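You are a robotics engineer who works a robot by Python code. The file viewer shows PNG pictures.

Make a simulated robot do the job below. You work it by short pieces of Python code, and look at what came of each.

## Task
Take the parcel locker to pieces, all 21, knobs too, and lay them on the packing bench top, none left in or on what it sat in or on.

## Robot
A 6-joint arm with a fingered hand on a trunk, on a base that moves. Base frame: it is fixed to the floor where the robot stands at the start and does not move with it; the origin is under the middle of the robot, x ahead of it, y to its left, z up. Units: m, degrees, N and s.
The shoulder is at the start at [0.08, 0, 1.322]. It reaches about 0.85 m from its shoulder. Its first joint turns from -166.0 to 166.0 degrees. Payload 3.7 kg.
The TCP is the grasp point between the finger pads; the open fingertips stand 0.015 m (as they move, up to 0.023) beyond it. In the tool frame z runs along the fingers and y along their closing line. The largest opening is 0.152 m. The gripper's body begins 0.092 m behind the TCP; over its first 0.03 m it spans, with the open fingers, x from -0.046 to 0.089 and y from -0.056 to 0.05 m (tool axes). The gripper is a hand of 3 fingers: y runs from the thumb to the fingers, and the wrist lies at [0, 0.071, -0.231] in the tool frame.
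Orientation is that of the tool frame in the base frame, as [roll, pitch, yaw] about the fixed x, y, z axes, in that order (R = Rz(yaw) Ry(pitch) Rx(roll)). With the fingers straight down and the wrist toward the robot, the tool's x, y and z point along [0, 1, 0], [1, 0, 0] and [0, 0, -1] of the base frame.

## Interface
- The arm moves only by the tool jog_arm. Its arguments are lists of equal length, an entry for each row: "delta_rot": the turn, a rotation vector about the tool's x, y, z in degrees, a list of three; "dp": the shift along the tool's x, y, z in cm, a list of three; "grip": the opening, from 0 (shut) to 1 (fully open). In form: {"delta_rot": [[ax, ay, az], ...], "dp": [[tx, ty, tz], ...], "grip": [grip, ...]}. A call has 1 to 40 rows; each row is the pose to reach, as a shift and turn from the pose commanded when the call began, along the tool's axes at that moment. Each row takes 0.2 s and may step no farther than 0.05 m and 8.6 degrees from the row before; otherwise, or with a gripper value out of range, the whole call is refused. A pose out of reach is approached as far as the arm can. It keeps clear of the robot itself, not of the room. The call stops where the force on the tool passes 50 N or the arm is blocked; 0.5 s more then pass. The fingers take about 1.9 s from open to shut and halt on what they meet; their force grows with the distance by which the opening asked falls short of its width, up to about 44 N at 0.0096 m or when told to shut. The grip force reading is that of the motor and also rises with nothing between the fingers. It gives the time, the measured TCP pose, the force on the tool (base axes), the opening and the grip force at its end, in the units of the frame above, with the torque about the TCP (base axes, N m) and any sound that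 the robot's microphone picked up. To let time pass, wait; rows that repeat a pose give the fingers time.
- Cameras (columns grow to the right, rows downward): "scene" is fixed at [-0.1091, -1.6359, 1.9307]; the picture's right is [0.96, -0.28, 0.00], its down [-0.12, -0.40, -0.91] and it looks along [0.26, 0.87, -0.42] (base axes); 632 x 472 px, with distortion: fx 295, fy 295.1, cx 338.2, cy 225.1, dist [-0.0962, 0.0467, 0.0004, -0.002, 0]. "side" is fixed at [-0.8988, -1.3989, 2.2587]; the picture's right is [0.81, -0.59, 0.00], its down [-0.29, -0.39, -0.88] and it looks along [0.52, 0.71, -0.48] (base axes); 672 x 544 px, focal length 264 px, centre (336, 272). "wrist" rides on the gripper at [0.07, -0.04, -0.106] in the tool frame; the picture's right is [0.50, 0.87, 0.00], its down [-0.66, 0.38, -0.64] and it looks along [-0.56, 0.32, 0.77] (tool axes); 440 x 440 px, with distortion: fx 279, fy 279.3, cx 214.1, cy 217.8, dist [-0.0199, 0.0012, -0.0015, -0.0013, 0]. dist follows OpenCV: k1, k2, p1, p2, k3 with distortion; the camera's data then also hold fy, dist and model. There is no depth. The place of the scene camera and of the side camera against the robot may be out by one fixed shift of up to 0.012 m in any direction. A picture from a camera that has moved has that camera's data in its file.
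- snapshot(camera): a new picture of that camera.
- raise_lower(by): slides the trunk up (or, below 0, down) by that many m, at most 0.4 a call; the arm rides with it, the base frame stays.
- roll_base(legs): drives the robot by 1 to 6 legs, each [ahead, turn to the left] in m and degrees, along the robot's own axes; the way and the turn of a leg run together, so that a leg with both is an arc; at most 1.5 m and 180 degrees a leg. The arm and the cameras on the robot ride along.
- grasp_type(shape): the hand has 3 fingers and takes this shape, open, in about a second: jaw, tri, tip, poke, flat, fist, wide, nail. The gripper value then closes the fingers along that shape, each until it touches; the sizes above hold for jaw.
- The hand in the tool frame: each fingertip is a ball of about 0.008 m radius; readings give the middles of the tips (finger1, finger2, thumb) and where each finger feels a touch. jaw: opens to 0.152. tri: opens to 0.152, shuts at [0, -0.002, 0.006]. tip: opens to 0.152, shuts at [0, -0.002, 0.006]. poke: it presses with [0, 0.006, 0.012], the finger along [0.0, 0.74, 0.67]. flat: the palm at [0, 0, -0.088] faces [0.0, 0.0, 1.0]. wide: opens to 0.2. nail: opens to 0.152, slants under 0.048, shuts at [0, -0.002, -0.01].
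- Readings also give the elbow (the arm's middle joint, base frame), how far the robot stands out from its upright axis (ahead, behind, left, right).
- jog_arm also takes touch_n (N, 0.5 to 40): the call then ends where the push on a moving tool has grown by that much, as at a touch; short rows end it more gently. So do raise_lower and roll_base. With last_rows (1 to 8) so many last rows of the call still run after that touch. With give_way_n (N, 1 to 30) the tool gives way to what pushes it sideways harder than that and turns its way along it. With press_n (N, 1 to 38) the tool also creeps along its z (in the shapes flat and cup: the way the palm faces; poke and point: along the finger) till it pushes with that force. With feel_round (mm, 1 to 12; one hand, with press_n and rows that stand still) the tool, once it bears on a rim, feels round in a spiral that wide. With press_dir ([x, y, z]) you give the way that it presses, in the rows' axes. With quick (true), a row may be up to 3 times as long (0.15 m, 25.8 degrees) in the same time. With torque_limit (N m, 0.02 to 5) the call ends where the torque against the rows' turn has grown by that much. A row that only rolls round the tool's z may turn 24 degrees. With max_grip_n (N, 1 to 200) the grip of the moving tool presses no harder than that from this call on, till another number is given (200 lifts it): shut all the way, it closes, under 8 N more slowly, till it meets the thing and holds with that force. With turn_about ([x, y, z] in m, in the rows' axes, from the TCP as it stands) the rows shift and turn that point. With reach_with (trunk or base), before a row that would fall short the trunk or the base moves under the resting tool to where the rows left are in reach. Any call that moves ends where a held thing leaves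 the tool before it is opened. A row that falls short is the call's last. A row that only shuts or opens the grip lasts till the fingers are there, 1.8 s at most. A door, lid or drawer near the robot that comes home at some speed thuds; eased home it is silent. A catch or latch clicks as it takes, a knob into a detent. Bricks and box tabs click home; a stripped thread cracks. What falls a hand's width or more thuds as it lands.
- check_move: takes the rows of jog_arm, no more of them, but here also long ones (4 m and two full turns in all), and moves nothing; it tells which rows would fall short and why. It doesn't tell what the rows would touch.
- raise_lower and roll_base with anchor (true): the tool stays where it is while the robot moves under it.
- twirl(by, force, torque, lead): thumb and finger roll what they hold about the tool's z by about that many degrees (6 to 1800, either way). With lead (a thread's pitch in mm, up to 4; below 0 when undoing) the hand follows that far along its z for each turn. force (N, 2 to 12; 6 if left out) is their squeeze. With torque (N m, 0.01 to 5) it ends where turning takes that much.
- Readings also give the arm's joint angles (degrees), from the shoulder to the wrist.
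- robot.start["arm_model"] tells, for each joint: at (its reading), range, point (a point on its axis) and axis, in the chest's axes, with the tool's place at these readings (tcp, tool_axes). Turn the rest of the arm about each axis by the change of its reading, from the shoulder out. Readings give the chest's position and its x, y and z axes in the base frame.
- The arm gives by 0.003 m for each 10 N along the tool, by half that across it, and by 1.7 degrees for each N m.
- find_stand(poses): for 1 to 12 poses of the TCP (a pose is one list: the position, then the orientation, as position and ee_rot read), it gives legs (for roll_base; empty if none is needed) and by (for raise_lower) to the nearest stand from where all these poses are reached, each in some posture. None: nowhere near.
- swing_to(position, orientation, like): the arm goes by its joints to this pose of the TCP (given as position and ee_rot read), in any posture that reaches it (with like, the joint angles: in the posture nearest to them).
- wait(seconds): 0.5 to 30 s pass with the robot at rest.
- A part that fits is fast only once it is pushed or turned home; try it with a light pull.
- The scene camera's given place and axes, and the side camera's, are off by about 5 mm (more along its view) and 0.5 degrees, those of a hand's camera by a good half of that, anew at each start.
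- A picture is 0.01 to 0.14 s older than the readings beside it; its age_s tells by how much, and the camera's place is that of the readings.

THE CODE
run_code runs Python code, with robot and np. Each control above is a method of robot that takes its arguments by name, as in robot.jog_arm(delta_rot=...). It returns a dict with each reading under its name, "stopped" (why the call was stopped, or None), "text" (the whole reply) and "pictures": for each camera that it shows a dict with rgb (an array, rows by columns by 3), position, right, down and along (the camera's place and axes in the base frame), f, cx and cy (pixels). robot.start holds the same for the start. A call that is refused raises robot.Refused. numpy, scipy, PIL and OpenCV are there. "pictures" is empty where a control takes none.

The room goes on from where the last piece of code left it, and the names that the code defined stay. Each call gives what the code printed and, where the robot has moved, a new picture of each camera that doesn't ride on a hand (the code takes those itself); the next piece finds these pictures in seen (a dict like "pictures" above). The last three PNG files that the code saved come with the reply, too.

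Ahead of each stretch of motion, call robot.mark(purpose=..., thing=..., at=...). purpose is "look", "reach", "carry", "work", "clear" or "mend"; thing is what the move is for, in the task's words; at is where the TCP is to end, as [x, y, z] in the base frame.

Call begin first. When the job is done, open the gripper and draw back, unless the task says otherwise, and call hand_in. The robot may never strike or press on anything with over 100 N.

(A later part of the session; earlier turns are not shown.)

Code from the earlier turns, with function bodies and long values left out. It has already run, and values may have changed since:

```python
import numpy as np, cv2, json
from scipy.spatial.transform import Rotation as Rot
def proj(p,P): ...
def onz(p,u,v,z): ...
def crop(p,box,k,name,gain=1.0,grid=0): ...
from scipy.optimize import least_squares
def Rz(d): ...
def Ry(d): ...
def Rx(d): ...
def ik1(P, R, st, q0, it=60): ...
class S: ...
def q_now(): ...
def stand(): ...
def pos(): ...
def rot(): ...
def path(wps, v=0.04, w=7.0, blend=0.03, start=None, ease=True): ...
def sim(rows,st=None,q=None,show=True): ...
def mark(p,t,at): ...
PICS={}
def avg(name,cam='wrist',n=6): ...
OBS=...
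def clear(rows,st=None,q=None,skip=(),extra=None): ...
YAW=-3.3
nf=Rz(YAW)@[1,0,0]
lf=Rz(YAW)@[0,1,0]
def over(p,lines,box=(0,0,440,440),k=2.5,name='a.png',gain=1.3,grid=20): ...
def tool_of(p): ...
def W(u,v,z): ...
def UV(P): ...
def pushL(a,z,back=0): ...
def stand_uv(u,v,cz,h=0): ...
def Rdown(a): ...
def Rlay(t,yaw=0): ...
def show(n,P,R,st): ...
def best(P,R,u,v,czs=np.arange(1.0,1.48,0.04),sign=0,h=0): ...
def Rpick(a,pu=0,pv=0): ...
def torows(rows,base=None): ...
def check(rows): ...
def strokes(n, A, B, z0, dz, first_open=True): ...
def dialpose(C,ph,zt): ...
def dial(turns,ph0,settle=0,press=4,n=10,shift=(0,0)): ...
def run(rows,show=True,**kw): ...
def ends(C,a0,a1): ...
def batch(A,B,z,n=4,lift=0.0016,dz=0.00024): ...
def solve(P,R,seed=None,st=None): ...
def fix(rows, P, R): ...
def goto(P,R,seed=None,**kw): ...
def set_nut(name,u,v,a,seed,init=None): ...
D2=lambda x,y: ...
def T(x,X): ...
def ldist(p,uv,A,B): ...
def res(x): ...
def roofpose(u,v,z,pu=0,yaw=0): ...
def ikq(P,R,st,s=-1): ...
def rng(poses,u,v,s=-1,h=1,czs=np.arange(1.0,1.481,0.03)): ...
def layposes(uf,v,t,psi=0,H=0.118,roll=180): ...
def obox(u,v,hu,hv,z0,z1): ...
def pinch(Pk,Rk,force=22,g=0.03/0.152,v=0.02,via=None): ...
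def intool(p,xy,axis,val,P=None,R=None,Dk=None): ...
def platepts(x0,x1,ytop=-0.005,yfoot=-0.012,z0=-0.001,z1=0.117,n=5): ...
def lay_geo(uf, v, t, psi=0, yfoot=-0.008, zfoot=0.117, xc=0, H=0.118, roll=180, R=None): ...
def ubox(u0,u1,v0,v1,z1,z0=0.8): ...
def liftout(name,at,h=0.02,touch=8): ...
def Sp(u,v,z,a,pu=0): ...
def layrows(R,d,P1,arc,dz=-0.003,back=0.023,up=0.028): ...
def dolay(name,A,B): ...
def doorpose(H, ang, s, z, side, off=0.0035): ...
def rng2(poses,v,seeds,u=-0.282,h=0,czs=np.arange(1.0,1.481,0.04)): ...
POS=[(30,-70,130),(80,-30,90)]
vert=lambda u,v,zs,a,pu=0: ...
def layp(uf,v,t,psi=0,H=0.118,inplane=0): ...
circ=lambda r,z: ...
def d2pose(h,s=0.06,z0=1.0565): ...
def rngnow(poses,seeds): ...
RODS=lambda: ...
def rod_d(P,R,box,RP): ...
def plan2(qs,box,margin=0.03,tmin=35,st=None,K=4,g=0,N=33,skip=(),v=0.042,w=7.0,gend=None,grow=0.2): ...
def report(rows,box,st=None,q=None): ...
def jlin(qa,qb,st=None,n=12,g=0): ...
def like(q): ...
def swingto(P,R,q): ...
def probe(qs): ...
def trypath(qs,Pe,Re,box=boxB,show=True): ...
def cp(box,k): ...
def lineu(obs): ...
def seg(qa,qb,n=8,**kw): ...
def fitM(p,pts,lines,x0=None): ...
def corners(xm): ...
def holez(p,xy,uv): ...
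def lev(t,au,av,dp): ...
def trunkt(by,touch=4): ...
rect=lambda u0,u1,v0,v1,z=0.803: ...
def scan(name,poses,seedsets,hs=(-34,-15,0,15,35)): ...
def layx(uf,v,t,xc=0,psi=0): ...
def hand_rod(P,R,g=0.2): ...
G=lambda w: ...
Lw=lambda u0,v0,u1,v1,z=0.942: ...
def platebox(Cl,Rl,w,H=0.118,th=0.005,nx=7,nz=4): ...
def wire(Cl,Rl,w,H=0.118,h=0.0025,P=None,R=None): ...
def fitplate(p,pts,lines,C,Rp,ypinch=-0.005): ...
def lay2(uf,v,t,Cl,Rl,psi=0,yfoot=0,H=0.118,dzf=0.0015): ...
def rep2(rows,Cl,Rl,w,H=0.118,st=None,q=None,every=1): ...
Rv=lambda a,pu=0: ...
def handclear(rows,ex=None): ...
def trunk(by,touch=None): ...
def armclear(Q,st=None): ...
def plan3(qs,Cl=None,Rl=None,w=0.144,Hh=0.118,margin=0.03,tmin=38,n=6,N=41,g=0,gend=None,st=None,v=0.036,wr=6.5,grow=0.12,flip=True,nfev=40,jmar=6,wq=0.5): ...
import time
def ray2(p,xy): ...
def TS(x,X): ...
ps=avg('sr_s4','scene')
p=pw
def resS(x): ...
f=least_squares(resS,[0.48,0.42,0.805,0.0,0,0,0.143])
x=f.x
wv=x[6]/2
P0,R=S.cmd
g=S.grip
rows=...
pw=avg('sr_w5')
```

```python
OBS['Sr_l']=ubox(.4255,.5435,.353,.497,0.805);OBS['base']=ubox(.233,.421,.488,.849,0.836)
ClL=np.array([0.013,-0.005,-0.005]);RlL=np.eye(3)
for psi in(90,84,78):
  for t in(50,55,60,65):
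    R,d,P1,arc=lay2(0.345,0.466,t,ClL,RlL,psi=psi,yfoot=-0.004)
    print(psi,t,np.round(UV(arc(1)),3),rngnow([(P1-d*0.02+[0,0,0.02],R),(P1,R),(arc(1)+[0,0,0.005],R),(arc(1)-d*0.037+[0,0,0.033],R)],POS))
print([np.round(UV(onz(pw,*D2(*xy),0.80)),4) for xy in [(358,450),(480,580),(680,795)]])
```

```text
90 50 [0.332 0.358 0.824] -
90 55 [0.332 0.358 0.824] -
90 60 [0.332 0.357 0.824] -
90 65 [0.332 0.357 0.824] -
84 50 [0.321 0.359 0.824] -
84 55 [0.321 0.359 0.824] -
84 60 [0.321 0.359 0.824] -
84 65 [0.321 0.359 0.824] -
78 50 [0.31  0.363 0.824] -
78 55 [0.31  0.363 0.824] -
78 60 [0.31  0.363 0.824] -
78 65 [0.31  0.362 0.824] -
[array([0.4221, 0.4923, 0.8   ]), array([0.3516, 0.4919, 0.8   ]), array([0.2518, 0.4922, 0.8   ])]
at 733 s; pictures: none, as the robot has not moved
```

```python
OBS['base']=ubox(.233,.422,.492,.849,0.836)
S.cmd=(pos(),S.cmd[1])
Pk=W(0.3165,0.834,0.9365);Rk=Rdown(270)
Ph=W(0.3165,0.835,0.975);Rh=Rk
qb=solve(Ph,Rh,[14,56,44,37,-86,111]);print(qb.round(),solve(Pk,Rk,qb).round(),hand_rod(Ph,Rh))
vias=[];q=q_now()
for a,P,pu in((200,W(0.36,0.42,1.0),30),(225,W(0.33,0.52,1.11),25),(255,W(0.32,0.70,1.09),12),(270,W(0.317,0.82,1.04),3)):
    q,e=ik1(P,Rpick(a,pu),stand(),q);print(a,q.round(),round(e,4));vias.append(q)
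t0=time.time()
rows,QQ=plan3([q_now()]+vias+[qb],margin=0.03,tmin=0,n=6,N=37,g=0.2,gend=G(0.03),nfev=20,v=0.04,wr=7.5,grow=0.12)
print(time.time()-t0)
rows=fix(rows,Ph,Rh)
Q=clear(rows);armclear(Q)
for (P,R_,g),q in zip(rows,Q[1:]):print(np.round(UV(P),3),'t%.0f'%np.degrees(np.arcsin(-R_[2,2])),q.round(),min(hand_rod(P,R_)))
print(check(rows))
```

```text
[ 14.  58.  51.  37. -93. 117.] [ 14.  56.  47.  37. -88. 113.] [(np.float64(0.02), 9), (np.float64(0.229), 12), (np.float64(0.021), 9), (np.float64(0.253), 12)]
200 [ 58.  33.  94.  38. -68. 138.] 0.0
225 [ 48.  44. 107.  39. -99. 139.] 0.0
255 [  27.   52.   91.   38. -110.  132.] 0.0
270 [  15.   59.   63.   38. -102.  122.] 0.0
cost 0.195
59.382811546325684
rows 17 maxerr 0.0002 maxstep [ 5.  5.  9.  2. 13.  4.] margin [105.  66.  49. 114.   9.  27.] end [ 14.  58.  51.  37. -93. 117.]
  clearance {'bench': (0.057, 3), 'boxes': (0.065, 10), 'rodRL': (0.018, 9), 'rodRR': (0.032, 7), 'rodFL': (0.02, 9), 'rodFR': (0.029, 4), 'base': (0.051, 3), 'Sl': (0.021, 0), 'd4': (0.056, 9), 'knR': (0.112, 4), 'Bup': (0.09, 0), 'Blo': (0.08, 0), 'Sr_l': (0.066, 0)}
  arm {'rodFR': (0.044, 17), 'd4': (0.057, 17)}
[0.385 0.422 0.877] t53 [ 56.  26.  74.  50. -35. 129.] (np.float64(0.049), 11)
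[0.376 0.429 0.915] t55 [ 58.  27.  81.  48. -48. 132.] (np.float64(0.054), 11)
[0.367 0.437 0.952] t58 [ 58.  30.  86.  47. -60. 136.] (np.float64(0.052), 9)
[0.357 0.444 0.989] t62 [ 59.  35.  89.  46. -71. 139.] (np.float64(0.049), 9)
[0.344 0.453 1.025] t66 [ 59.  40.  91.  46. -82. 143.] (np.float64(0.044), 5)
[0.332 0.471 1.053] t70 [ 57.  44.  92.  47. -92. 145.] (np.float64(0.034), 4)
[0.325 0.501 1.067] t74 [ 53.  46.  93.  46. -98. 145.] (np.float64(0.028), 4)
[0.323 0.537 1.072] t76 [  49.   48.   93.   46. -102.  143.] (np.float64(0.043), 4)
[0.324 0.575 1.072] t79 [  44.   49.   92.   45. -104.  141.] (np.float64(0.042), 1)
[0.326 0.614 1.069] t80 [  39.   50.   89.   44. -105.  138.] (np.float64(0.058), 1)
[0.328 0.653 1.065] t82 [  34.   51.   86.   42. -106.  135.] (np.float64(0.09), 1)
[0.328 0.691 1.057] t84 [  29.   52.   82.   41. -106.  132.] (np.float64(0.092), 7)
[0.327 0.729 1.048] t85 [  25.   54.   77.   39. -105.  128.] (np.float64(0.063), 7)
[0.325 0.766 1.034] t85 [  20.   55.   72.   37. -104.  124.] (np.float64(0.043), 10)
[0.322 0.799 1.015] t85 [  17.   56.   66.   36. -101.  120.] (np.float64(0.025), 10)
[0.319 0.826 0.988] t88 [ 15.  57.  56.  37. -96. 117.] (np.float64(0.022), 9)
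[0.316 0.835 0.975] t90 [ 14.  58.  51.  37. -93. 117.] (np.float64(0.02), 9)
True
at 733 s; pictures: scene, side
```

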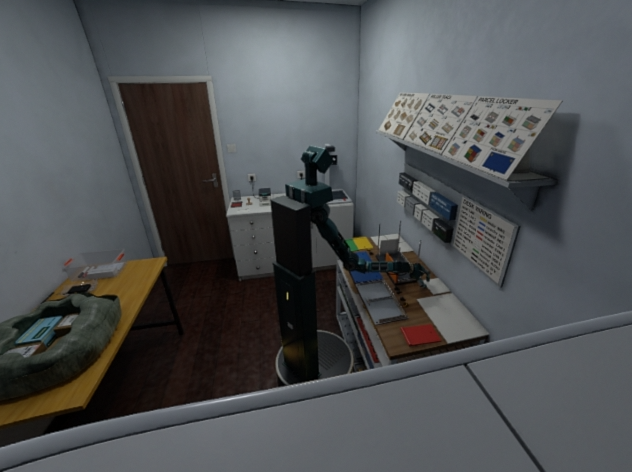

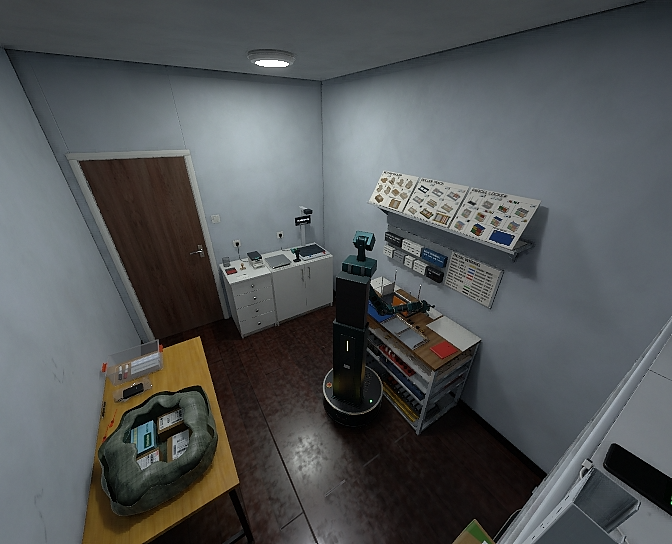

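```python
mark('reach','lower left wall',Pk)
r=run(rows)
pw=avg('sl_w0')
over(pw,[Lw(.258,.8387,.402,.8387),[W(.388,.82,.83),W(.388,.82,1.089)],[W(.2445,.838,.83),W(.2445,.838,1.074)]],k=2,gain=1.1)
print(S.cmd[0]-pos(),UV(pos()))
```

```text
t 736.9 P [0.769, 0.0224, 0.9755] rpy [179.8, 0.2, -3.4] F [0.3, -0.8, 0.5] M [0.01, -0.04, 0.02] w 0.0307 ff 0.0 q [ 14.1  58.   51.8  37.2 -93.5 117.5] cz 1.3037
   > joints allow a turn about the tool's z of: [50.0, -20.0]
[ 0.001   0.001  -0.0005] [0.3155 0.8339 0.9755]
at 737 s; pictures: scene, side, a.png
```

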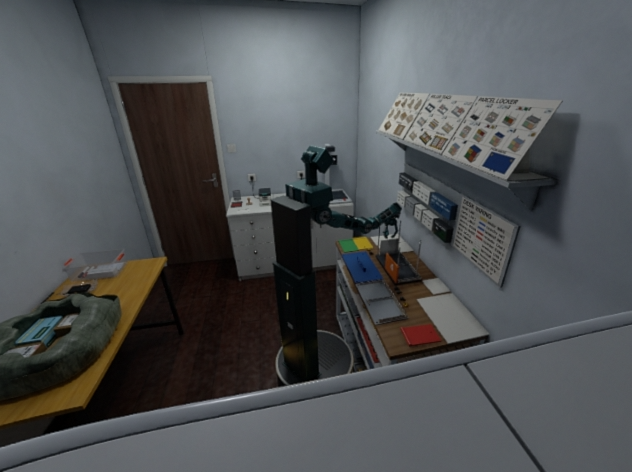

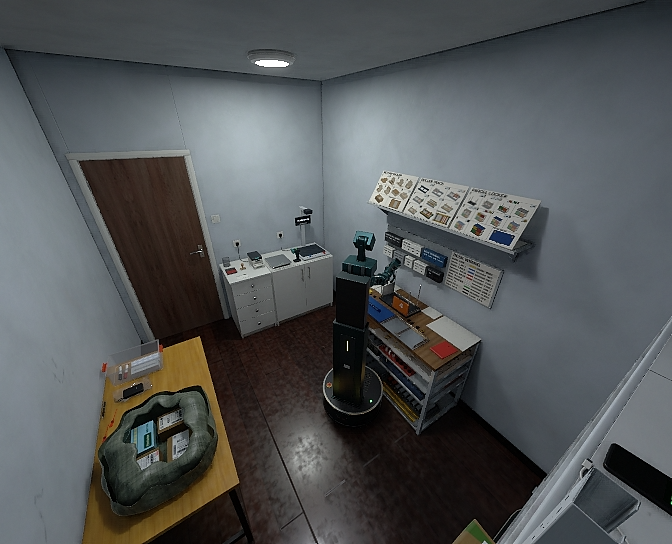

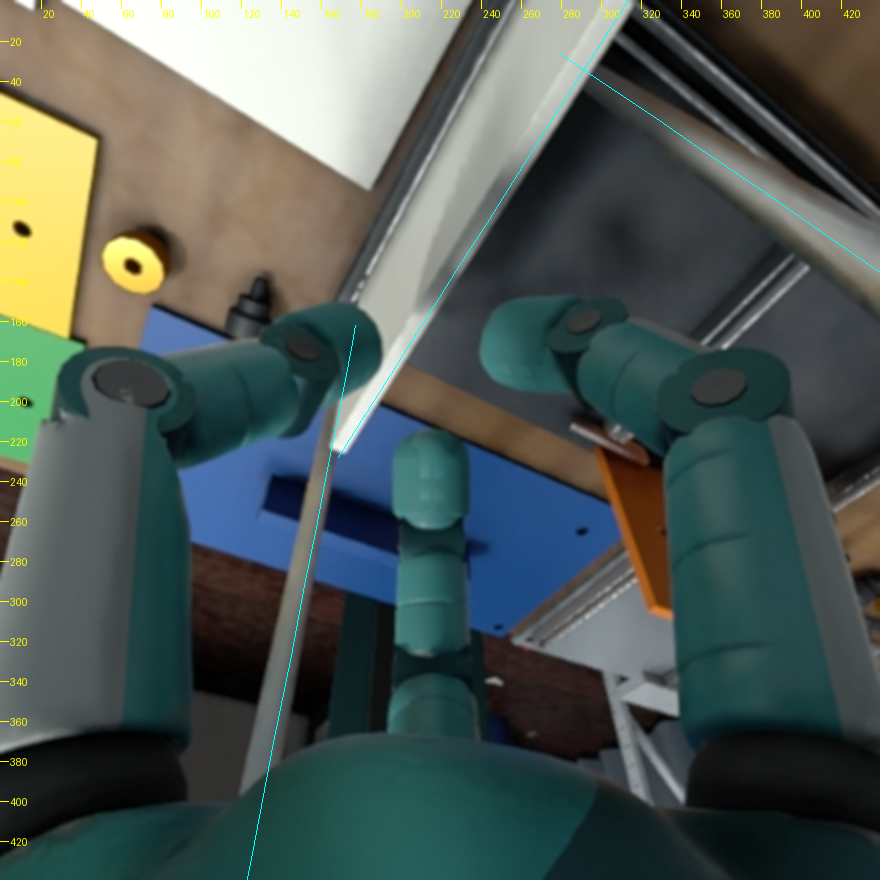

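```python
E=[np.round(UV(onz(pw,*D2(*xy),0.942)),4) for xy in [(338,451),(617,0)]];print(E)
print('middle wall corner',UV(onz(pw,*D2(370,189),0.805)).round(4))
S.cmd=(pos(),S.cmd[1])
Pk=W(0.317,0.8355,0.9362)
r=pinch(Pk,Rk,force=26)
PkS=pos().copy();RkS=rot().copy();print(UV(PkS))
if r and not r['stopped'] and r['finger_force']>15:
    r=liftout('lower left wall',W(0.295,0.43,0.823),h=0.024)
pw=avg('sl_w1')
RlL=RkS.T@Rdown(270);ClL=RkS.T@(W(E[0][0]+0.0718,0.8395,0.942)-PkS);ClL[1]=-0.005;print(ClL)
over(pw,wire(ClL,RlL,0.1437),k=2,gain=1.0)
```

```text
[array([0.2605, 0.84  , 0.942 ]), array([0.3998, 0.8406, 0.942 ])]
middle wall corner [0.3004 0.8594 0.805 ]
rows 6 maxerr 0.0002 maxstep [0. 1. 3. 0. 3. 2.] margin [150.  67.  44. 127.  23.  56.] end [ 14.  56.  46.  37. -88. 113.]
t 739.7 P [0.7709, 0.0257, 0.9361] rpy [179.9, 0.1, -3.4] F [-0.2, -0.2, -0.4] M [-0.02, 0.01, 0.01] w 0.0078 ff 25.8 q [ 14.   57.   45.2  37.2 -87.2 112.9] cz 1.3037
   > mean force: [0.1, 0.04, 0.42]
   > touch: [[0.0029, 0.0001, 0.0048], -, [0.0001, -0.0075, 0.0062]]
   > joints allow a turn about the tool's z of: [50.0, -20.0]
   tips [[0.0049, 0.0032, 0.005], [-0.0053, 0.0027, 0.0033], [0.0, -0.014, 0.0063]]
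[0.3172 0.8373 0.9361]
t 741.0 P [0.7711, 0.0243, 0.9589] rpy [179.8, 0.1, -3.6] F [-0.2, 1.1, 0.0] M [-0.03, 0.02, -0.02] w 0.0078 ff 26.0 q [ 14.   57.9  48.4  37.2 -90.5 115.4] cz 1.3037
   > touch: [-, -, [0.0006, -0.0083, 0.0065]]
   > joints allow a turn about the tool's z of: [50.0, -20.0]
   tips [[0.0049, 0.0032, 0.005], [-0.0053, 0.0027, 0.0033], [0.0, -0.014, 0.0063]]
[ 0.0151 -0.005  -0.0059]
at 741 s; pictures: scene, side, a.png
```

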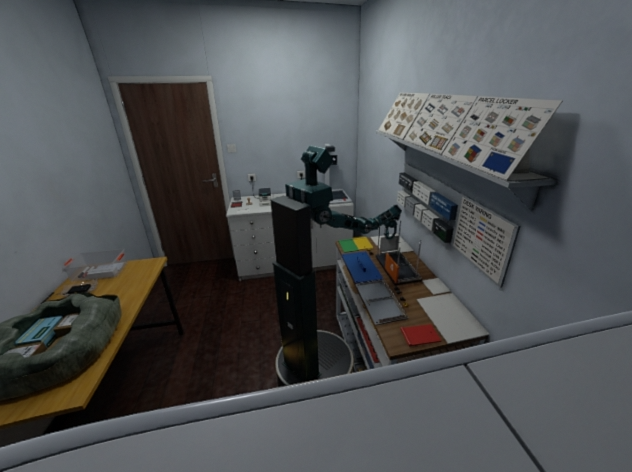

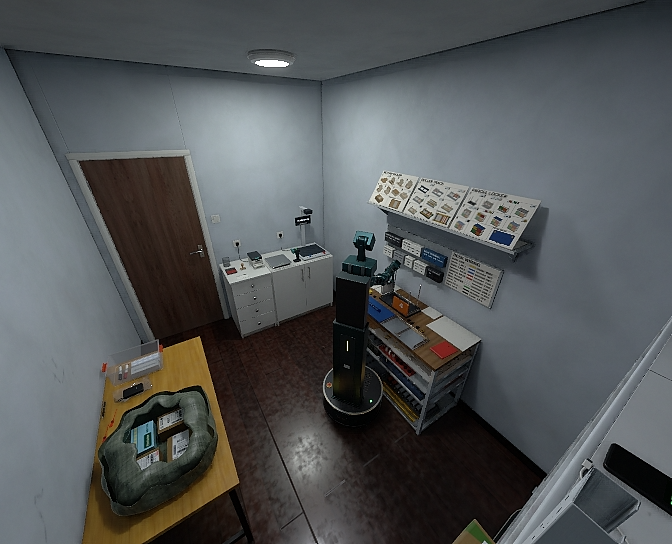

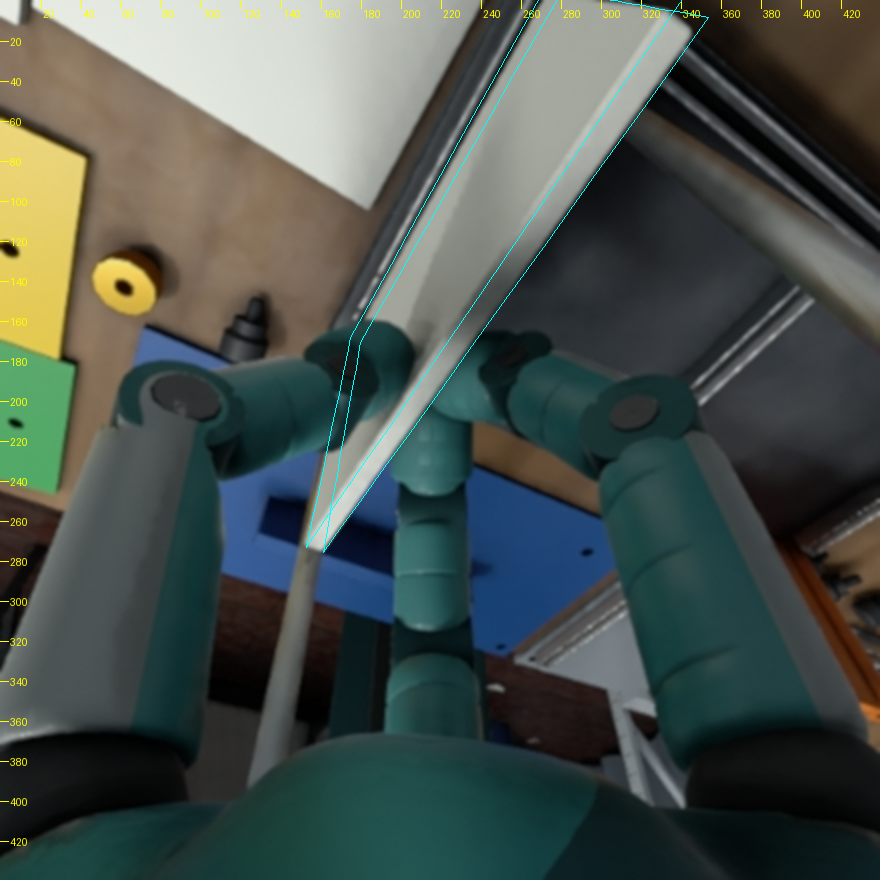

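```python
OBS.pop('Sl',None);OBS['Sm_l']=ubox(.30,.425,.859,1.003,0.805)
ClL[0]=0.014;wL=0.142
S.cmd=(pos(),S.cmd[1])
R,d,P1,arc=lay2(0.409,0.414,57,ClL,RlL,yfoot=-0.004)
Ppre=P1-d*0.02+[0,0,0.02]-lf*0.012
qe=solve(Ppre,R,[58,25,60,60,-35,120]);print(UV(Ppre),qe.round(),solve(arc(1),R,qe).round())
vias=[];q=q_now()
for a,P,pu in((268,W(0.315,0.87,1.0),0),(250,W(0.305,0.885,1.05),3),(230,W(0.305,0.85,1.07),5),(228,W(0.305,0.76,1.07),5),(212,W(0.31,0.62,1.07),5),(195,W(0.315,0.50,1.06),8),(183,W(0.32,0.42,1.0),20)):
    q,e=ik1(P,Rpick(a,pu),stand(),q);print(a,q.round(),round(e,4));vias.append(q)
t0=time.time()
rows,QQ=plan3([q_now()]+vias+[qe],ClL,RlL,wL,margin=0.028,tmin=55,n=9,N=55,nfev=16,v=0.034,wr=7.0,grow=0.15)
print(time.time()-t0)
rows=fix(rows,Ppre,R)
Q=rep2(rows,ClL,RlL,wL);armclear(Q);print(len(rows),check(rows))
```

```text
[0.3238 0.416  0.9136] [ 58.  18.  97.  32. -48. 150.] [ 58.  11.  87.  43. -35. 135.]
268 [ 11.  62.  48.  36. -91. 121.] 0.0001
250 [  7.  59.  67.  25. -92. 144.] 0.0
230 [  8.  55.  81.  14. -94. 160.] 0.0
228 [  18.   50.   92.   19. -101.  157.] 0.0
212 [  33.   47.   99.   20. -105.  160.] 0.0
195 [ 46.  45. 100.  19. -99. 163.] 0.0
183 [ 56.  32. 102.  22. -78. 161.] 0.0
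cost 0.176
130.7492265701294
rows 23 maxerr 0.0001 maxstep [ 4.  6.  5.  4. 13. 10.] margin [106.  64.  47. 129.  13.   6.] end [ 58.  18.  97.  32. -48. 150.]
  clearance {'bench': (0.021, 28), 'boxes': (0.069, 10), 'roof': (0.094, 28), 'rodRL': (0.02, 9), 'rodRR': (0.028, 404), 'rodFL': (0.018, 21), 'rodFR': (0.028, 9), 'base': (0.019, 20), 'd4': (0.035, 28), 'knR': (0.106, 0), 'nutL': (0.091, 20), 'knL': (0.048, 20), 'Bup': (0.038, 404), 'Blo': (0.016, 396), 'Sr_l': (0.039, 100), 'Sm_l': (0.058, 116)}
[0.319 0.848 0.975] t89 a267 [ 13  59  50  35 -90 120] plate 0.018 rodFL
[0.318 0.866 1.003] t89 a261 [ 10  59  54  32 -89 129] plate 0.032 rodRL
[0.305 0.877 1.025] t89 a254 [  9  60  59  29 -91 139] plate 0.030 rodRL
[0.292 0.88  1.04 ] t86 a248 [  8  60  63  26 -93 148] plate 0.029 rodRL
[0.283 0.878 1.052] t84 a241 [  7  60  66  23 -95 155] plate 0.029 rodRL
[0.282 0.868 1.062] t84 a234 [  8  59  70  20 -97 162] plate 0.028 rodRL
[0.294 0.846 1.069] t86 a228 [ 10  57  75  18 -97 165] plate 0.031 rodRL
[0.307 0.815 1.071] t87 a224 [ 13  55  79  17 -97 166] plate 0.026 rodFL
[0.314 0.783 1.069] t87 a221 [ 16  53  84  18 -97 166] plate 0.032 rodFL
[0.316 0.75  1.066] t86 a219 [ 20  51  87  18 -99 165] plate 0.050 rodFL
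[0.314 0.717 1.06 ] t87 a217 [  23   49   91   19 -100  164] plate 0.075 rodFL
[0.311 0.684 1.055] t87 a215 [  27   48   93   20 -101  163] plate 0.065 d4
[0.308 0.651 1.049] t87 a212 [  30   46   95   21 -102  163] plate 0.046 d4
[0.308 0.618 1.043] t87 a208 [  34   45   97   21 -102  163] plate 0.035 d4
[0.309 0.586 1.038] t86 a204 [  38   44   97   20 -101  164] plate 0.028 rodRR
[0.313 0.553 1.032] t85 a199 [ 41  43  97  20 -98 164] plate 0.039 rodRR
[0.317 0.521 1.025] t83 a195 [ 45  41  98  20 -95 164] plate 0.042 rodRR
[0.322 0.489 1.017] t79 a192 [ 48  39  98  21 -90 163] plate 0.038 rodRR
[0.326 0.458 1.006] t75 a188 [ 52  36  99  21 -84 161] plate 0.030 rodRR
[0.327 0.43  0.987] t70 a185 [ 55  32 100  23 -76 159] plate 0.035 rodRR
[0.325 0.414 0.959] t65 a183 [ 57  26  99  25 -65 156] plate 0.030 base
[0.325 0.411 0.926] t59 a181 [ 58  20  98  30 -52 151] plate 0.025 base
[0.324 0.416 0.914] t57 a180 [ 58  18  97  32 -48 150] plate 0.016 Blo
  arm {'rodFR': (0.079, 17)}
23 True
at 741 s; pictures: scene, side
```

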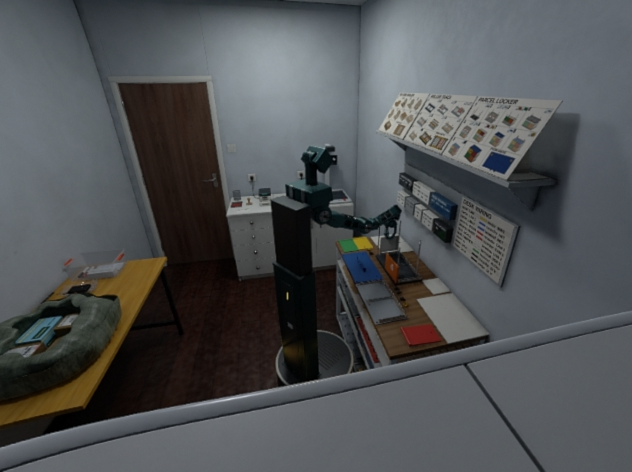

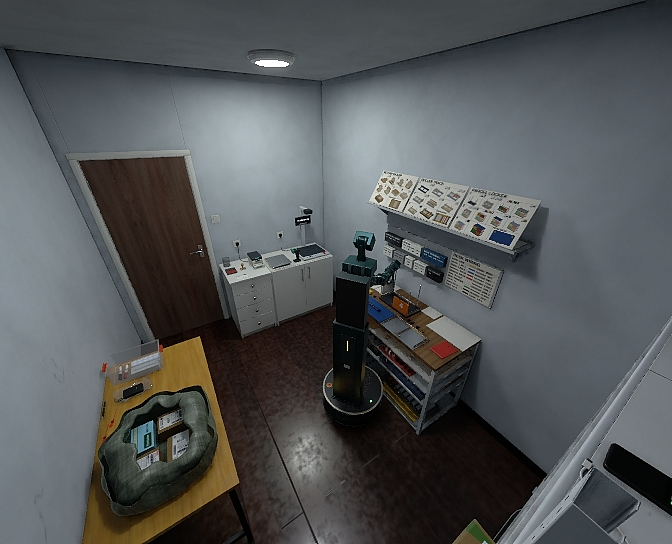

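```python
mark('carry','lower left wall',arc(1))
r=run(rows);print(r['fingertips'])
pw=avg('sl_w2')
over(pw,wire(ClL,RlL,wL)+[rect(.305,.423,-.003,.3375,0.805),rect(.4255,.5435,.353,.497,0.805),[W(.233,.492,.8),W(.422,.492,.8)],rect(.30,.418,.343,.485,0.80)],k=2,gain=1.1)
print(S.cmd[0]-pos(),np.degrees(Rot.from_matrix(rot().T@S.cmd[1]).as_rotvec()).round(2))
```

```text
t 746.1 P [0.7536, -0.3942, 0.9139] rpy [-147.1, 0.0, -93.5] F [0.5, 0.6, -0.5] M [0.03, 0.04, 0.03] w 0.0078 ff 26.0 q [ 57.3  18.2  97.   31.2 -48.1 150.6] cz 1.3038
   > touch: [-, -, [-0.0003, -0.009, 0.0061]]
   > joints allow a turn about the tool's z of: [10.0, -120.0]
[[0.0049, 0.0032, 0.005], [-0.0044, 0.0034, 0.0033], [0.0, -0.014, 0.0063]]
[-0.0004 -0.0011 -0.0003] [-0.   -0.21 -0.07]
at 746 s; pictures: scene, side, a.png
```

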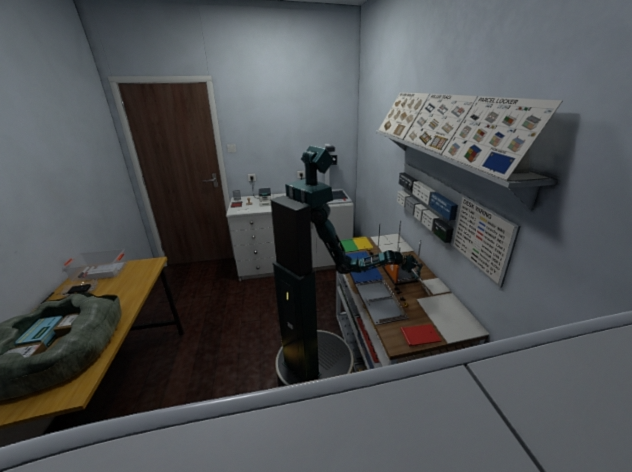

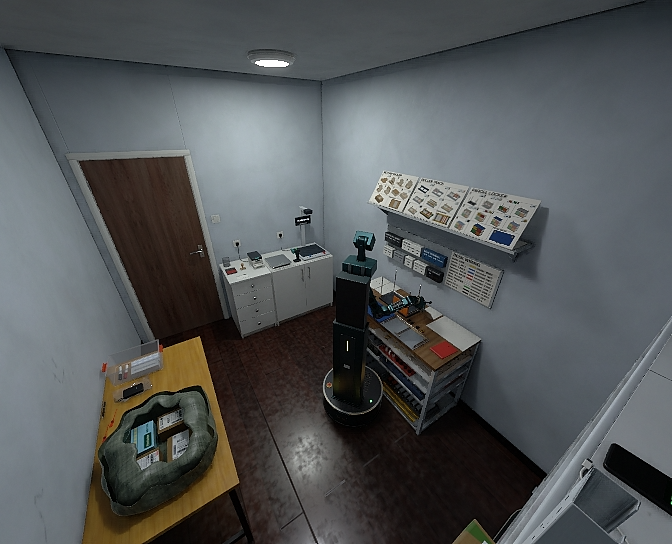

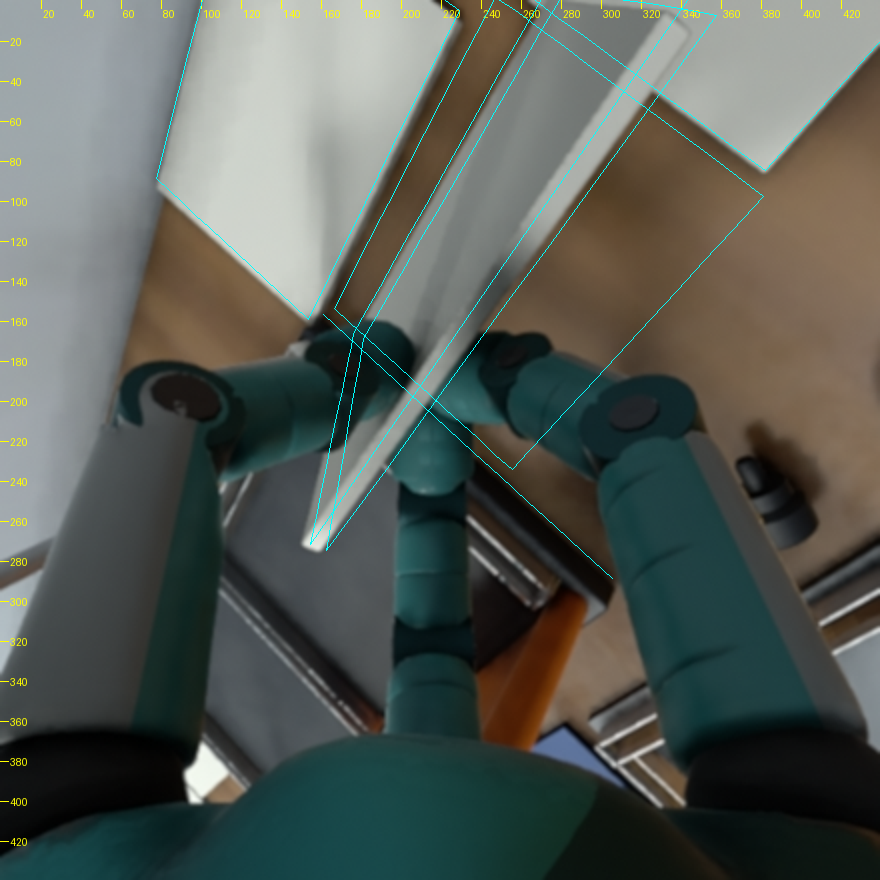

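```python
crop(pw,(260,0,380,70),8,'a.png',1.1,grid=10)
for zt_ in(-0.004,-0.006,-0.008):
    print(zt_,[intool(pw,xy,2,zt_) for xy in [(668,12),(690,31),(302,543),(320,551)]])
print('knob',[np.round(UV(onz(pw,*D2(*xy),z)),4) for xy,z in [((745,462),0.812),((797,535),0.82)]])
print('base side',[np.round(UV(onz(pw,*D2(*xy),0.80)),4) for xy in [(500,478),(612,580)]],'B corner',UV(onz(pw,*D2(766,173),0.805)).round(4))
```

```text
-0.004 [array([ 0.0819, -0.0083, -0.004 ]), array([ 0.0819, -0.0038, -0.004 ]), array([-0.0597, -0.0092, -0.004 ]), array([-0.0604, -0.0033, -0.004 ])]
-0.006 [array([ 0.0816, -0.009 , -0.006 ]), array([ 0.0817, -0.0045, -0.006 ]), array([-0.0572, -0.0098, -0.006 ]), array([-0.0579, -0.004 , -0.006 ])]
-0.008 [array([ 0.0814, -0.0096, -0.008 ]), array([ 0.0814, -0.0052, -0.008 ]), array([-0.0547, -0.0104, -0.008 ]), array([-0.0554, -0.0047, -0.008 ])]
knob [array([0.2407, 0.4094, 0.812 ]), array([0.2125, 0.4146, 0.82  ])]
base side [array([0.3016, 0.4928, 0.8   ]), array([0.2326, 0.4925, 0.8   ])] B corner [0.3043 0.3378 0.805 ]
at 746 s; pictures: a.png
```

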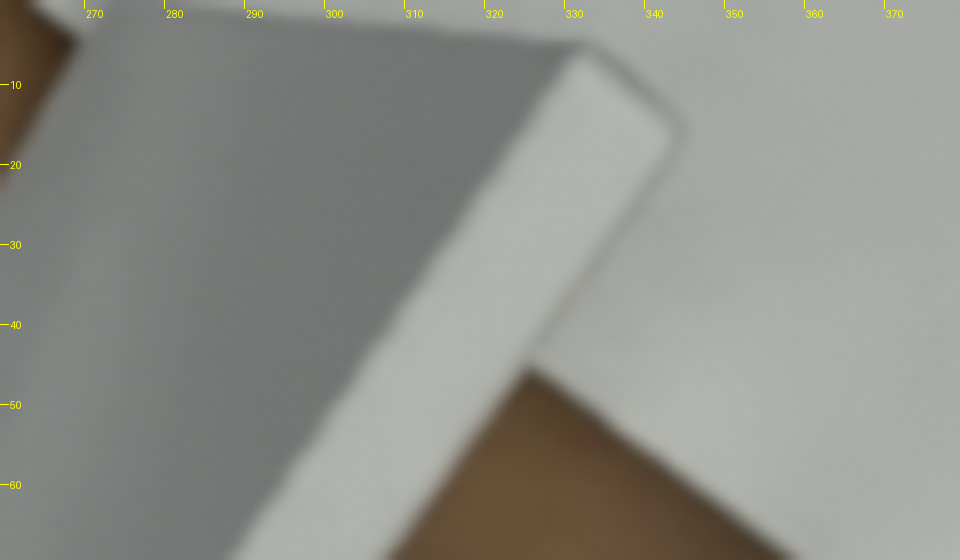

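```python
print('side edge',intool(pw,(572,1),1,-0.009),intool(pw,(620,5),1,-0.009),intool(pw,(335,430),1,-0.009))
ClL=np.array([0.0102,-0.006,-0.005])
S.cmd=(pos(),S.cmd[1])
R,d,P1,arc=lay2(0.409,0.4148,57,ClL,RlL,yfoot=-0.005)
A,B=layrows(R,d,P1,arc,dz=0.0015,back=0.023)
print(UV(P1),UV(arc(1)))
handclear(A+B)
Q,e=sim(A+B);armclear(Q)
```

```text
side edge [ 0.0804 -0.009   0.0609] [ 0.0814 -0.009   0.0198] [-0.0499 -0.009   0.0369]
[0.3424 0.425  0.8938] [0.3005 0.425  0.8235]
  hand {'bench': (0.005, 0), 'rodFR': (0.022, 9), 'base': (0.024, 4), 'd4': (0.02, 9), 'M': (0.046, 1), 'knR': (0.009, 0)}
rows 13 maxerr 0.0001 maxstep [1. 3. 4. 3. 3. 4.] margin [103.  72.  47. 120.  69.  22.] end [ 61.   6. 100.  40. -43. 140.]
  arm {'rodFR': (0.061, 17)}
at 746 s; pictures: none, as the robot has not moved
```

```python
R,d,P1,arc=lay2(0.409,0.4138,57,ClL,RlL,yfoot=-0.005)
A,B=layrows(R,d,P1,arc,dz=0.0015,back=0.023)
r=dolay('lower left wall',A,B)
pw=avg('sl_w3')
over(pw,[rect(.305,.423,-.003,.3375,0.805),rect(.4255,.5435,.353,.497,0.805),[W(.233,.492,.8),W(.422,.492,.8)],rect(.30,.418,.3425,.4855,0.805)],k=2,gain=1.1)
```

```text
rows 13 maxerr 0.0001 maxstep [1. 3. 4. 3. 3. 4.] margin [103.  72.  47. 120.  69.  22.] end [ 61.   6. 100.  40. -43. 140.]
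  clearance {'bench': (0.005, 0), 'rodRR': (0.084, 3), 'rodFR': (0.023, 9), 'base': (0.025, 4), 'd4': (0.021, 9), 'M': (0.046, 1), 'knR': (0.009, 0), 'nutR': (0.07, 1), 'Blo': (0.06, 0), 'Sr_l': (0.098, 6)}
t 748.7 P [0.7295, -0.3864, 0.8246] rpy [-147.1, -0.1, -93.4] F [-0.5, -0.2, 0.2] M [-0.02, -0.02, 0.03] w 0.0265 ff 0.1 q [ 58.1  11.6  87.1  43.4 -35.3 134.7] cz 1.3037
   > touch: [-, [-0.0202, 0.0065, 0.0155], -]
   > joints allow a turn about the tool's z of: [10.0, -330.0]
t 750.1 P [0.694, -0.3851, 0.8536] rpy [-147.1, -0.1, -93.4] F [-0.6, 0.6, -0.3] M [0.04, 0.04, -0.03] w 0.0265 ff 0.1 q [ 60.7   6.5 100.   39.8 -42.9 140. ] cz 1.3037
   > joints allow a turn about the tool's z of: [10.0, -120.0]
at 750 s; pictures: scene, side, a.png
```

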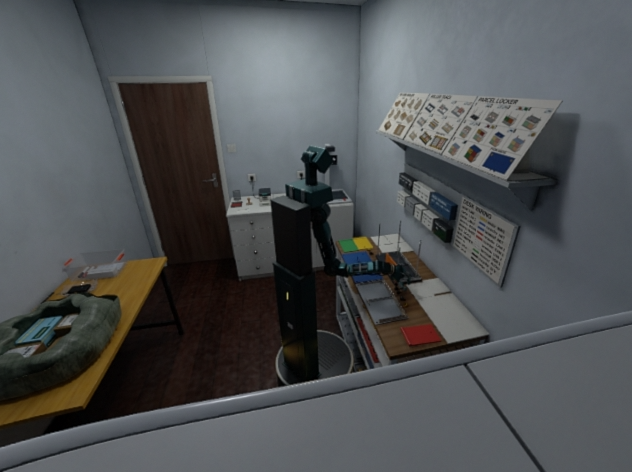

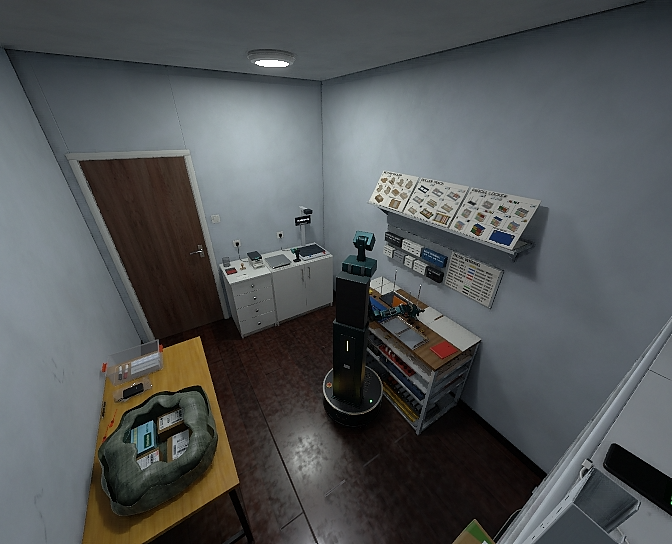

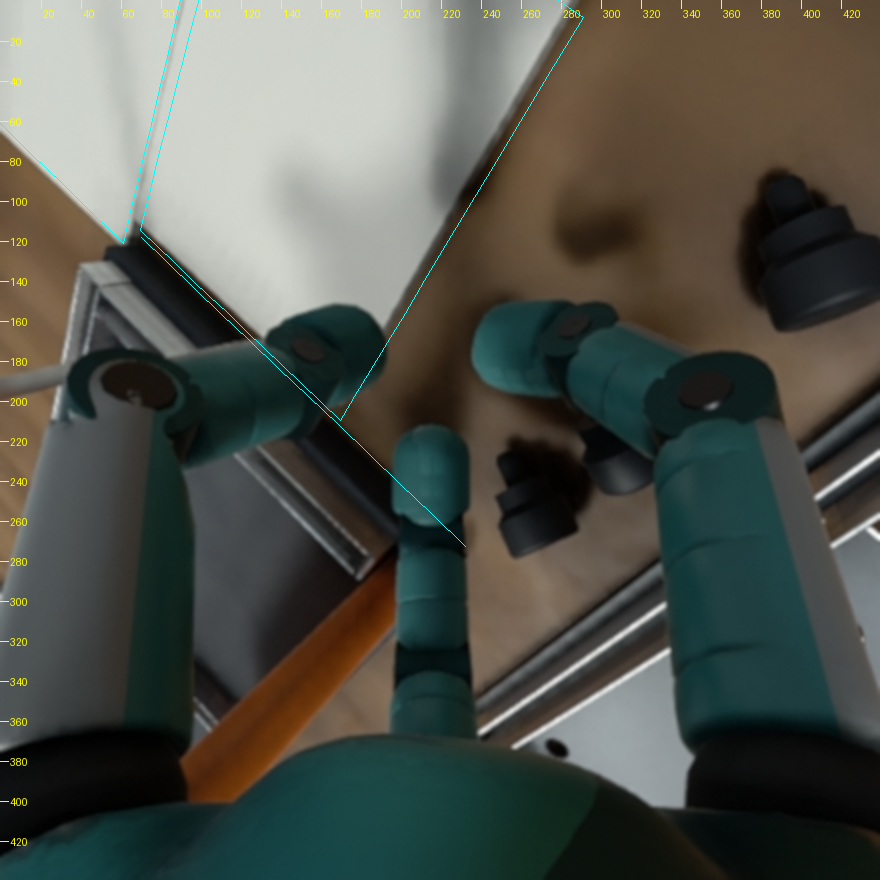

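```python
print([np.round(UV(onz(pw,*D2(*xy),0.805)),4) for xy in [(133,222),(262,340),(383,325),(572,0)]])
ps=avg('sl_s3','scene');crop(ps,(395,265,465,315),14,'b.png',1.3,grid=10)
OBS['Sl_l']=ubox(.303,.423,.34,.484,0.805)
pb=PICS['b_w2'];print('door4 top',[np.round(UV(onz(pb,*D2(*xy),0.94)),4) for xy in [(838,107),(760,222),(652,372)]])
pb=PICS['sl_w0'];print('door4 free top',np.round(UV(onz(pb,*D2(655,612),0.94)),4))
for a in(184,187,190,193,196):
    P=W(0.240,0.575,0.934);print(a,rngnow([(P+[0,0,z],Rdown(a)) for z in(0,0.04,0.09)],POS), ikq(P,Rdown(a),stand(),1),ikq(P+[0,0,0.09],Rdown(a),stand(),1))
for pu in(0,5,10):
    print('a=0',pu,rngnow([(W(0.248,0.575,0.934+z),Rpick(0,pu)) for z in(0,0.04)],[(0,-100,0)]))
```

```text
[array([0.4232, 0.4849, 0.805 ]), array([0.345 , 0.4833, 0.805 ]), array([0.3046, 0.4423, 0.805 ]), array([0.3048, 0.3411, 0.805 ])]
door4 top [array([0.2471, 0.5058, 0.94  ]), array([0.2429, 0.5646, 0.94  ]), array([0.2392, 0.6592, 0.94  ])]
door4 free top [0.2392 0.6712 0.94  ]
184 - x0.021[34, 25, 109, 3, -94, 172] x0.025[34, 35, 115, 3, -110, 172]
187 - x0.009[35, 25, 109, 5, -94, 172] x0.016[35, 35, 114, 6, -110, 172]
190 1.44-1.48 m3 top q[36, 18, 99, 8, -78, 169] [36, 25, 109, 8, -94, 171] x0.007[36, 35, 114, 8, -110, 172]
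193 1.34-1.48 m6 top q[36, 18, 99, 10, -78, 166] [36, 25, 109, 10, -95, 169] [36, 36, 114, 11, -110, 172]
196 1.30-1.48 m9 top q[37, 18, 98, 12, -79, 163] [37, 25, 108, 12, -95, 166] [37, 36, 114, 13, -111, 170]
a=0 0 -
a=0 5 -
a=0 10 -
at 750 s; pictures: b.png
```

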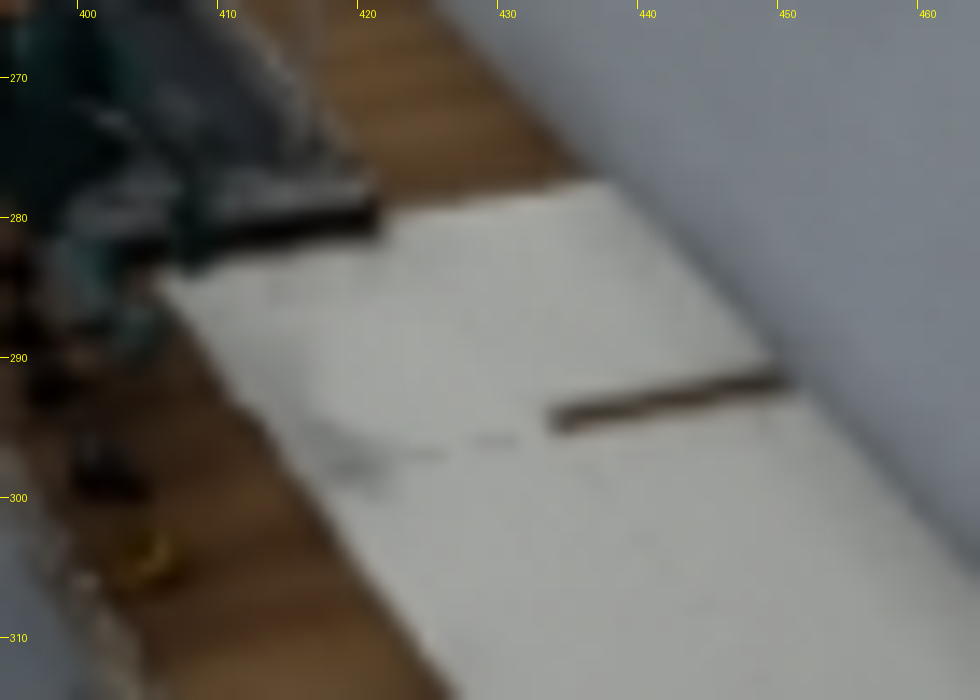

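```python
H4=W(0.2445,0.503,0)
ANG=17
Pk,Rk0=doorpose(H4,ANG,0.072,0.934,-1,off=0.004)
Rk=Rk0@Rx(0);Rk=Rz(YAW+ANG)@Ry(-3)@Rz(-YAW-ANG)@Rk0
print(UV(Pk),[ikq(Pk+[0,0,z],Rk,stand(),1) for z in(0,0.04,0.087)])
gw=G(0.062)
# door as it stands now, in the tool frame at the grip pose
for s in(0.04,0.072,0.10):
    print(s,(Rk.T@(W(0.2445-s*np.sin(np.radians(2)),0.503+s,0.934)-Pk)).round(4))
print(hand_rod(Pk,Rk,gw))
S.cmd=(pos(),S.cmd[1])
Ph=Pk+[0,0,0.042];Rh=Rk
qb=solve(Ph,Rh,[37,25,108,12,-95,166])
vias=[];q=q_now()
for a,P,pu in((185,W(0.20,0.42,0.93),32),(196,W(0.175,0.50,1.0),20),(199,W(0.20,0.56,1.005),10)):
    q,e=ik1(P,Rpick(a,pu),stand(),q);print(a,q.round(),round(e,4));vias.append(q)
t0=time.time()
rows,QQ=plan3([q_now()]+vias+[qb],margin=0.028,tmin=0,n=5,N=33,g=0.35,gend=gw,nfev=20,v=0.036,wr=7,grow=0.12,jmar=5)
print(time.time()-t0)
rows=fix(rows,Ph,Rh)
Q=clear(rows);armclear(Q)
for (P,R_,g),q in zip(rows,Q[1:]):print(np.round(UV(P),3),'t%.0f'%np.degrees(np.arcsin(-R_[2,2])),q.round(),min(hand_rod(P,R_,g)))
print(check(rows))
```

```text
[0.2196 0.5707 0.934 ] [[38, 21, 115, 15, -95, 165], [38, 25, 119, 15, -103, 167], [38, 32, 121, 16, -111, 169]]
0.04 [ 0.0333 -0.0143  0.0008]
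0.072 [ 0.0024 -0.0226  0.0012]
0.1 [-0.0247 -0.0299  0.0016]
[(np.float64(0.248), 7), (np.float64(0.09), 10), (np.float64(0.218), 9), (np.float64(0.01), 10)]
185 [ 68.   3. 122.  40. -65. 143.] 0.0
196 [ 55.  13. 138.  28. -96. 159.] 0.0
199 [  41.   23.  130.   18. -105.  165.] 0.0
cost 0.054
45.66775894165039
rows 10 maxerr 0.0002 maxstep [7. 7. 9. 5. 9. 4.] margin [102.  69.   9. 125.  12.   5.] end [  38.   25.  119.   15. -103.  167.]
  clearance {'bench': (0.047, 3), 'rodRR': (0.089, 10), 'rodFR': (0.012, 10), 'base': (0.043, 3), 'd4': (0.023, 6), 'M': (0.056, 3), 'knR': (0.024, 3), 'nutR': (0.089, 0), 'Blo': (0.096, 0), 'Sl_l': (0.066, 6)}
  arm {}
[0.249 0.425 0.867] t58 [ 62.   5. 105.  39. -49. 141.] (np.float64(0.04), 4)
[0.225 0.432 0.889] t61 [ 62.   4. 114.  36. -57. 144.] (np.float64(0.046), 3)
[0.202 0.443 0.912] t63 [ 62.   3. 122.  32. -65. 147.] (np.float64(0.043), 7)
[0.182 0.458 0.934] t65 [ 61.   3. 129.  30. -73. 150.] (np.float64(0.038), 7)
[0.169 0.48  0.956] t67 [ 57.   4. 135.  27. -82. 153.] (np.float64(0.034), 7)
[0.172 0.507 0.977] t70 [ 52.   9. 138.  24. -91. 156.] (np.float64(0.03), 7)
[0.186 0.533 0.992] t73 [ 45.  15. 136.  19. -98. 159.] (np.float64(0.034), 10)
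[0.208 0.555 0.993] t79 [  39.   22.  128.   15. -102.  162.] (np.float64(0.021), 10)
[0.218 0.567 0.981] t85 [  38.   25.  121.   15. -103.  165.] (np.float64(0.014), 10)
[0.22  0.571 0.976] t87 [  38.   25.  119.   15. -103.  167.] (np.float64(0.013), 10)
True
at 750 s; pictures: scene, side
```

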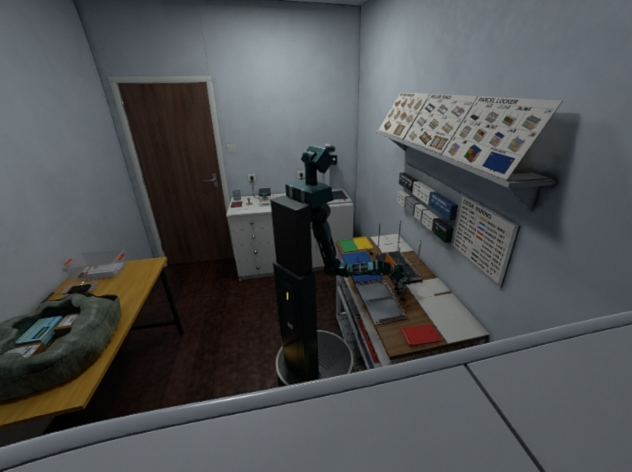

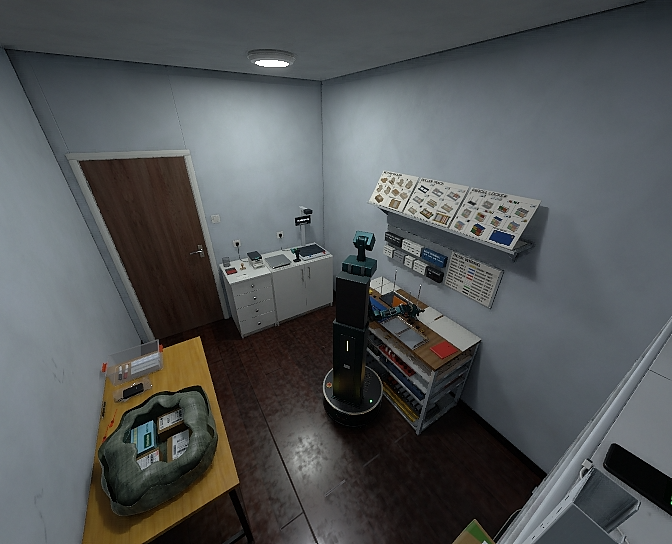

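```python
Rk=Rz(YAW+ANG)@Ry(-1.3)@Rz(-YAW-ANG)@Rk0;Rh=Rk;gw=G(0.072)
print([ikq(Pk+[0,0,z],Rk,stand(),1) for z in(0,0.04,0.085)])
n=len(rows);rows=[(P+[0,0,0.004*(i in(6,7))],R_,S.grip+(gw-S.grip)*(i+1)/n) for i,(P,R_,g) in enumerate(rows)]
dR=Rot.from_matrix(Rh@rows[-1][1].T).as_rotvec()
rows=[(P,Rot.from_rotvec(dR*max(0,(i-4)/(n-5))).as_matrix()@R_,g) for i,(P,R_,g) in enumerate(rows)]
Q=clear(rows)
mark('reach','door 4',Pk)
if check(rows):
    r=run(rows)
pw=avg('d4_w0')
over(pw,[Lw(.2445,.503,.2387,.670,0.94),[W(.2445,.503,.83),W(.2445,.503,1.074)]],k=2,gain=1.1)
print(S.cmd[0]-pos(),UV(pos()))
```

```text
[[38, 22, 114, 14, -96, 165], [38, 26, 117, 14, -104, 167], [38, 32, 120, 15, -112, 169]]
rows 10 maxerr 0.0001 maxstep [7. 7. 9. 5. 9. 4.] margin [102.  69.   9. 125.  11.   5.] end [  38.   27.  117.   14. -104.  167.]
  clearance {'bench': (0.046, 3), 'rodRR': (0.086, 10), 'rodFR': (0.015, 10), 'base': (0.042, 3), 'd4': (0.024, 6), 'M': (0.056, 3), 'knR': (0.023, 3), 'nutR': (0.088, 0), 'Blo': (0.095, 0), 'Sl_l': (0.067, 6)}
t 752.7 P [0.6571, -0.2327, 0.9761] rpy [-178.7, 0.1, -76.4] F [0.2, -1.3, 0.5] M [0.06, 0.04, 0.0] w 0.0724 ff 0.1 q [  37.7   26.7  117.5   14.3 -104.6  167.6] cz 1.3015
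   > joints allow a turn about the tool's z of: [0.0, -40.0]
[ 0.001  -0.0022 -0.0001] [0.2185 0.5728 0.9761]
at 753 s; pictures: scene, side, a.png
```

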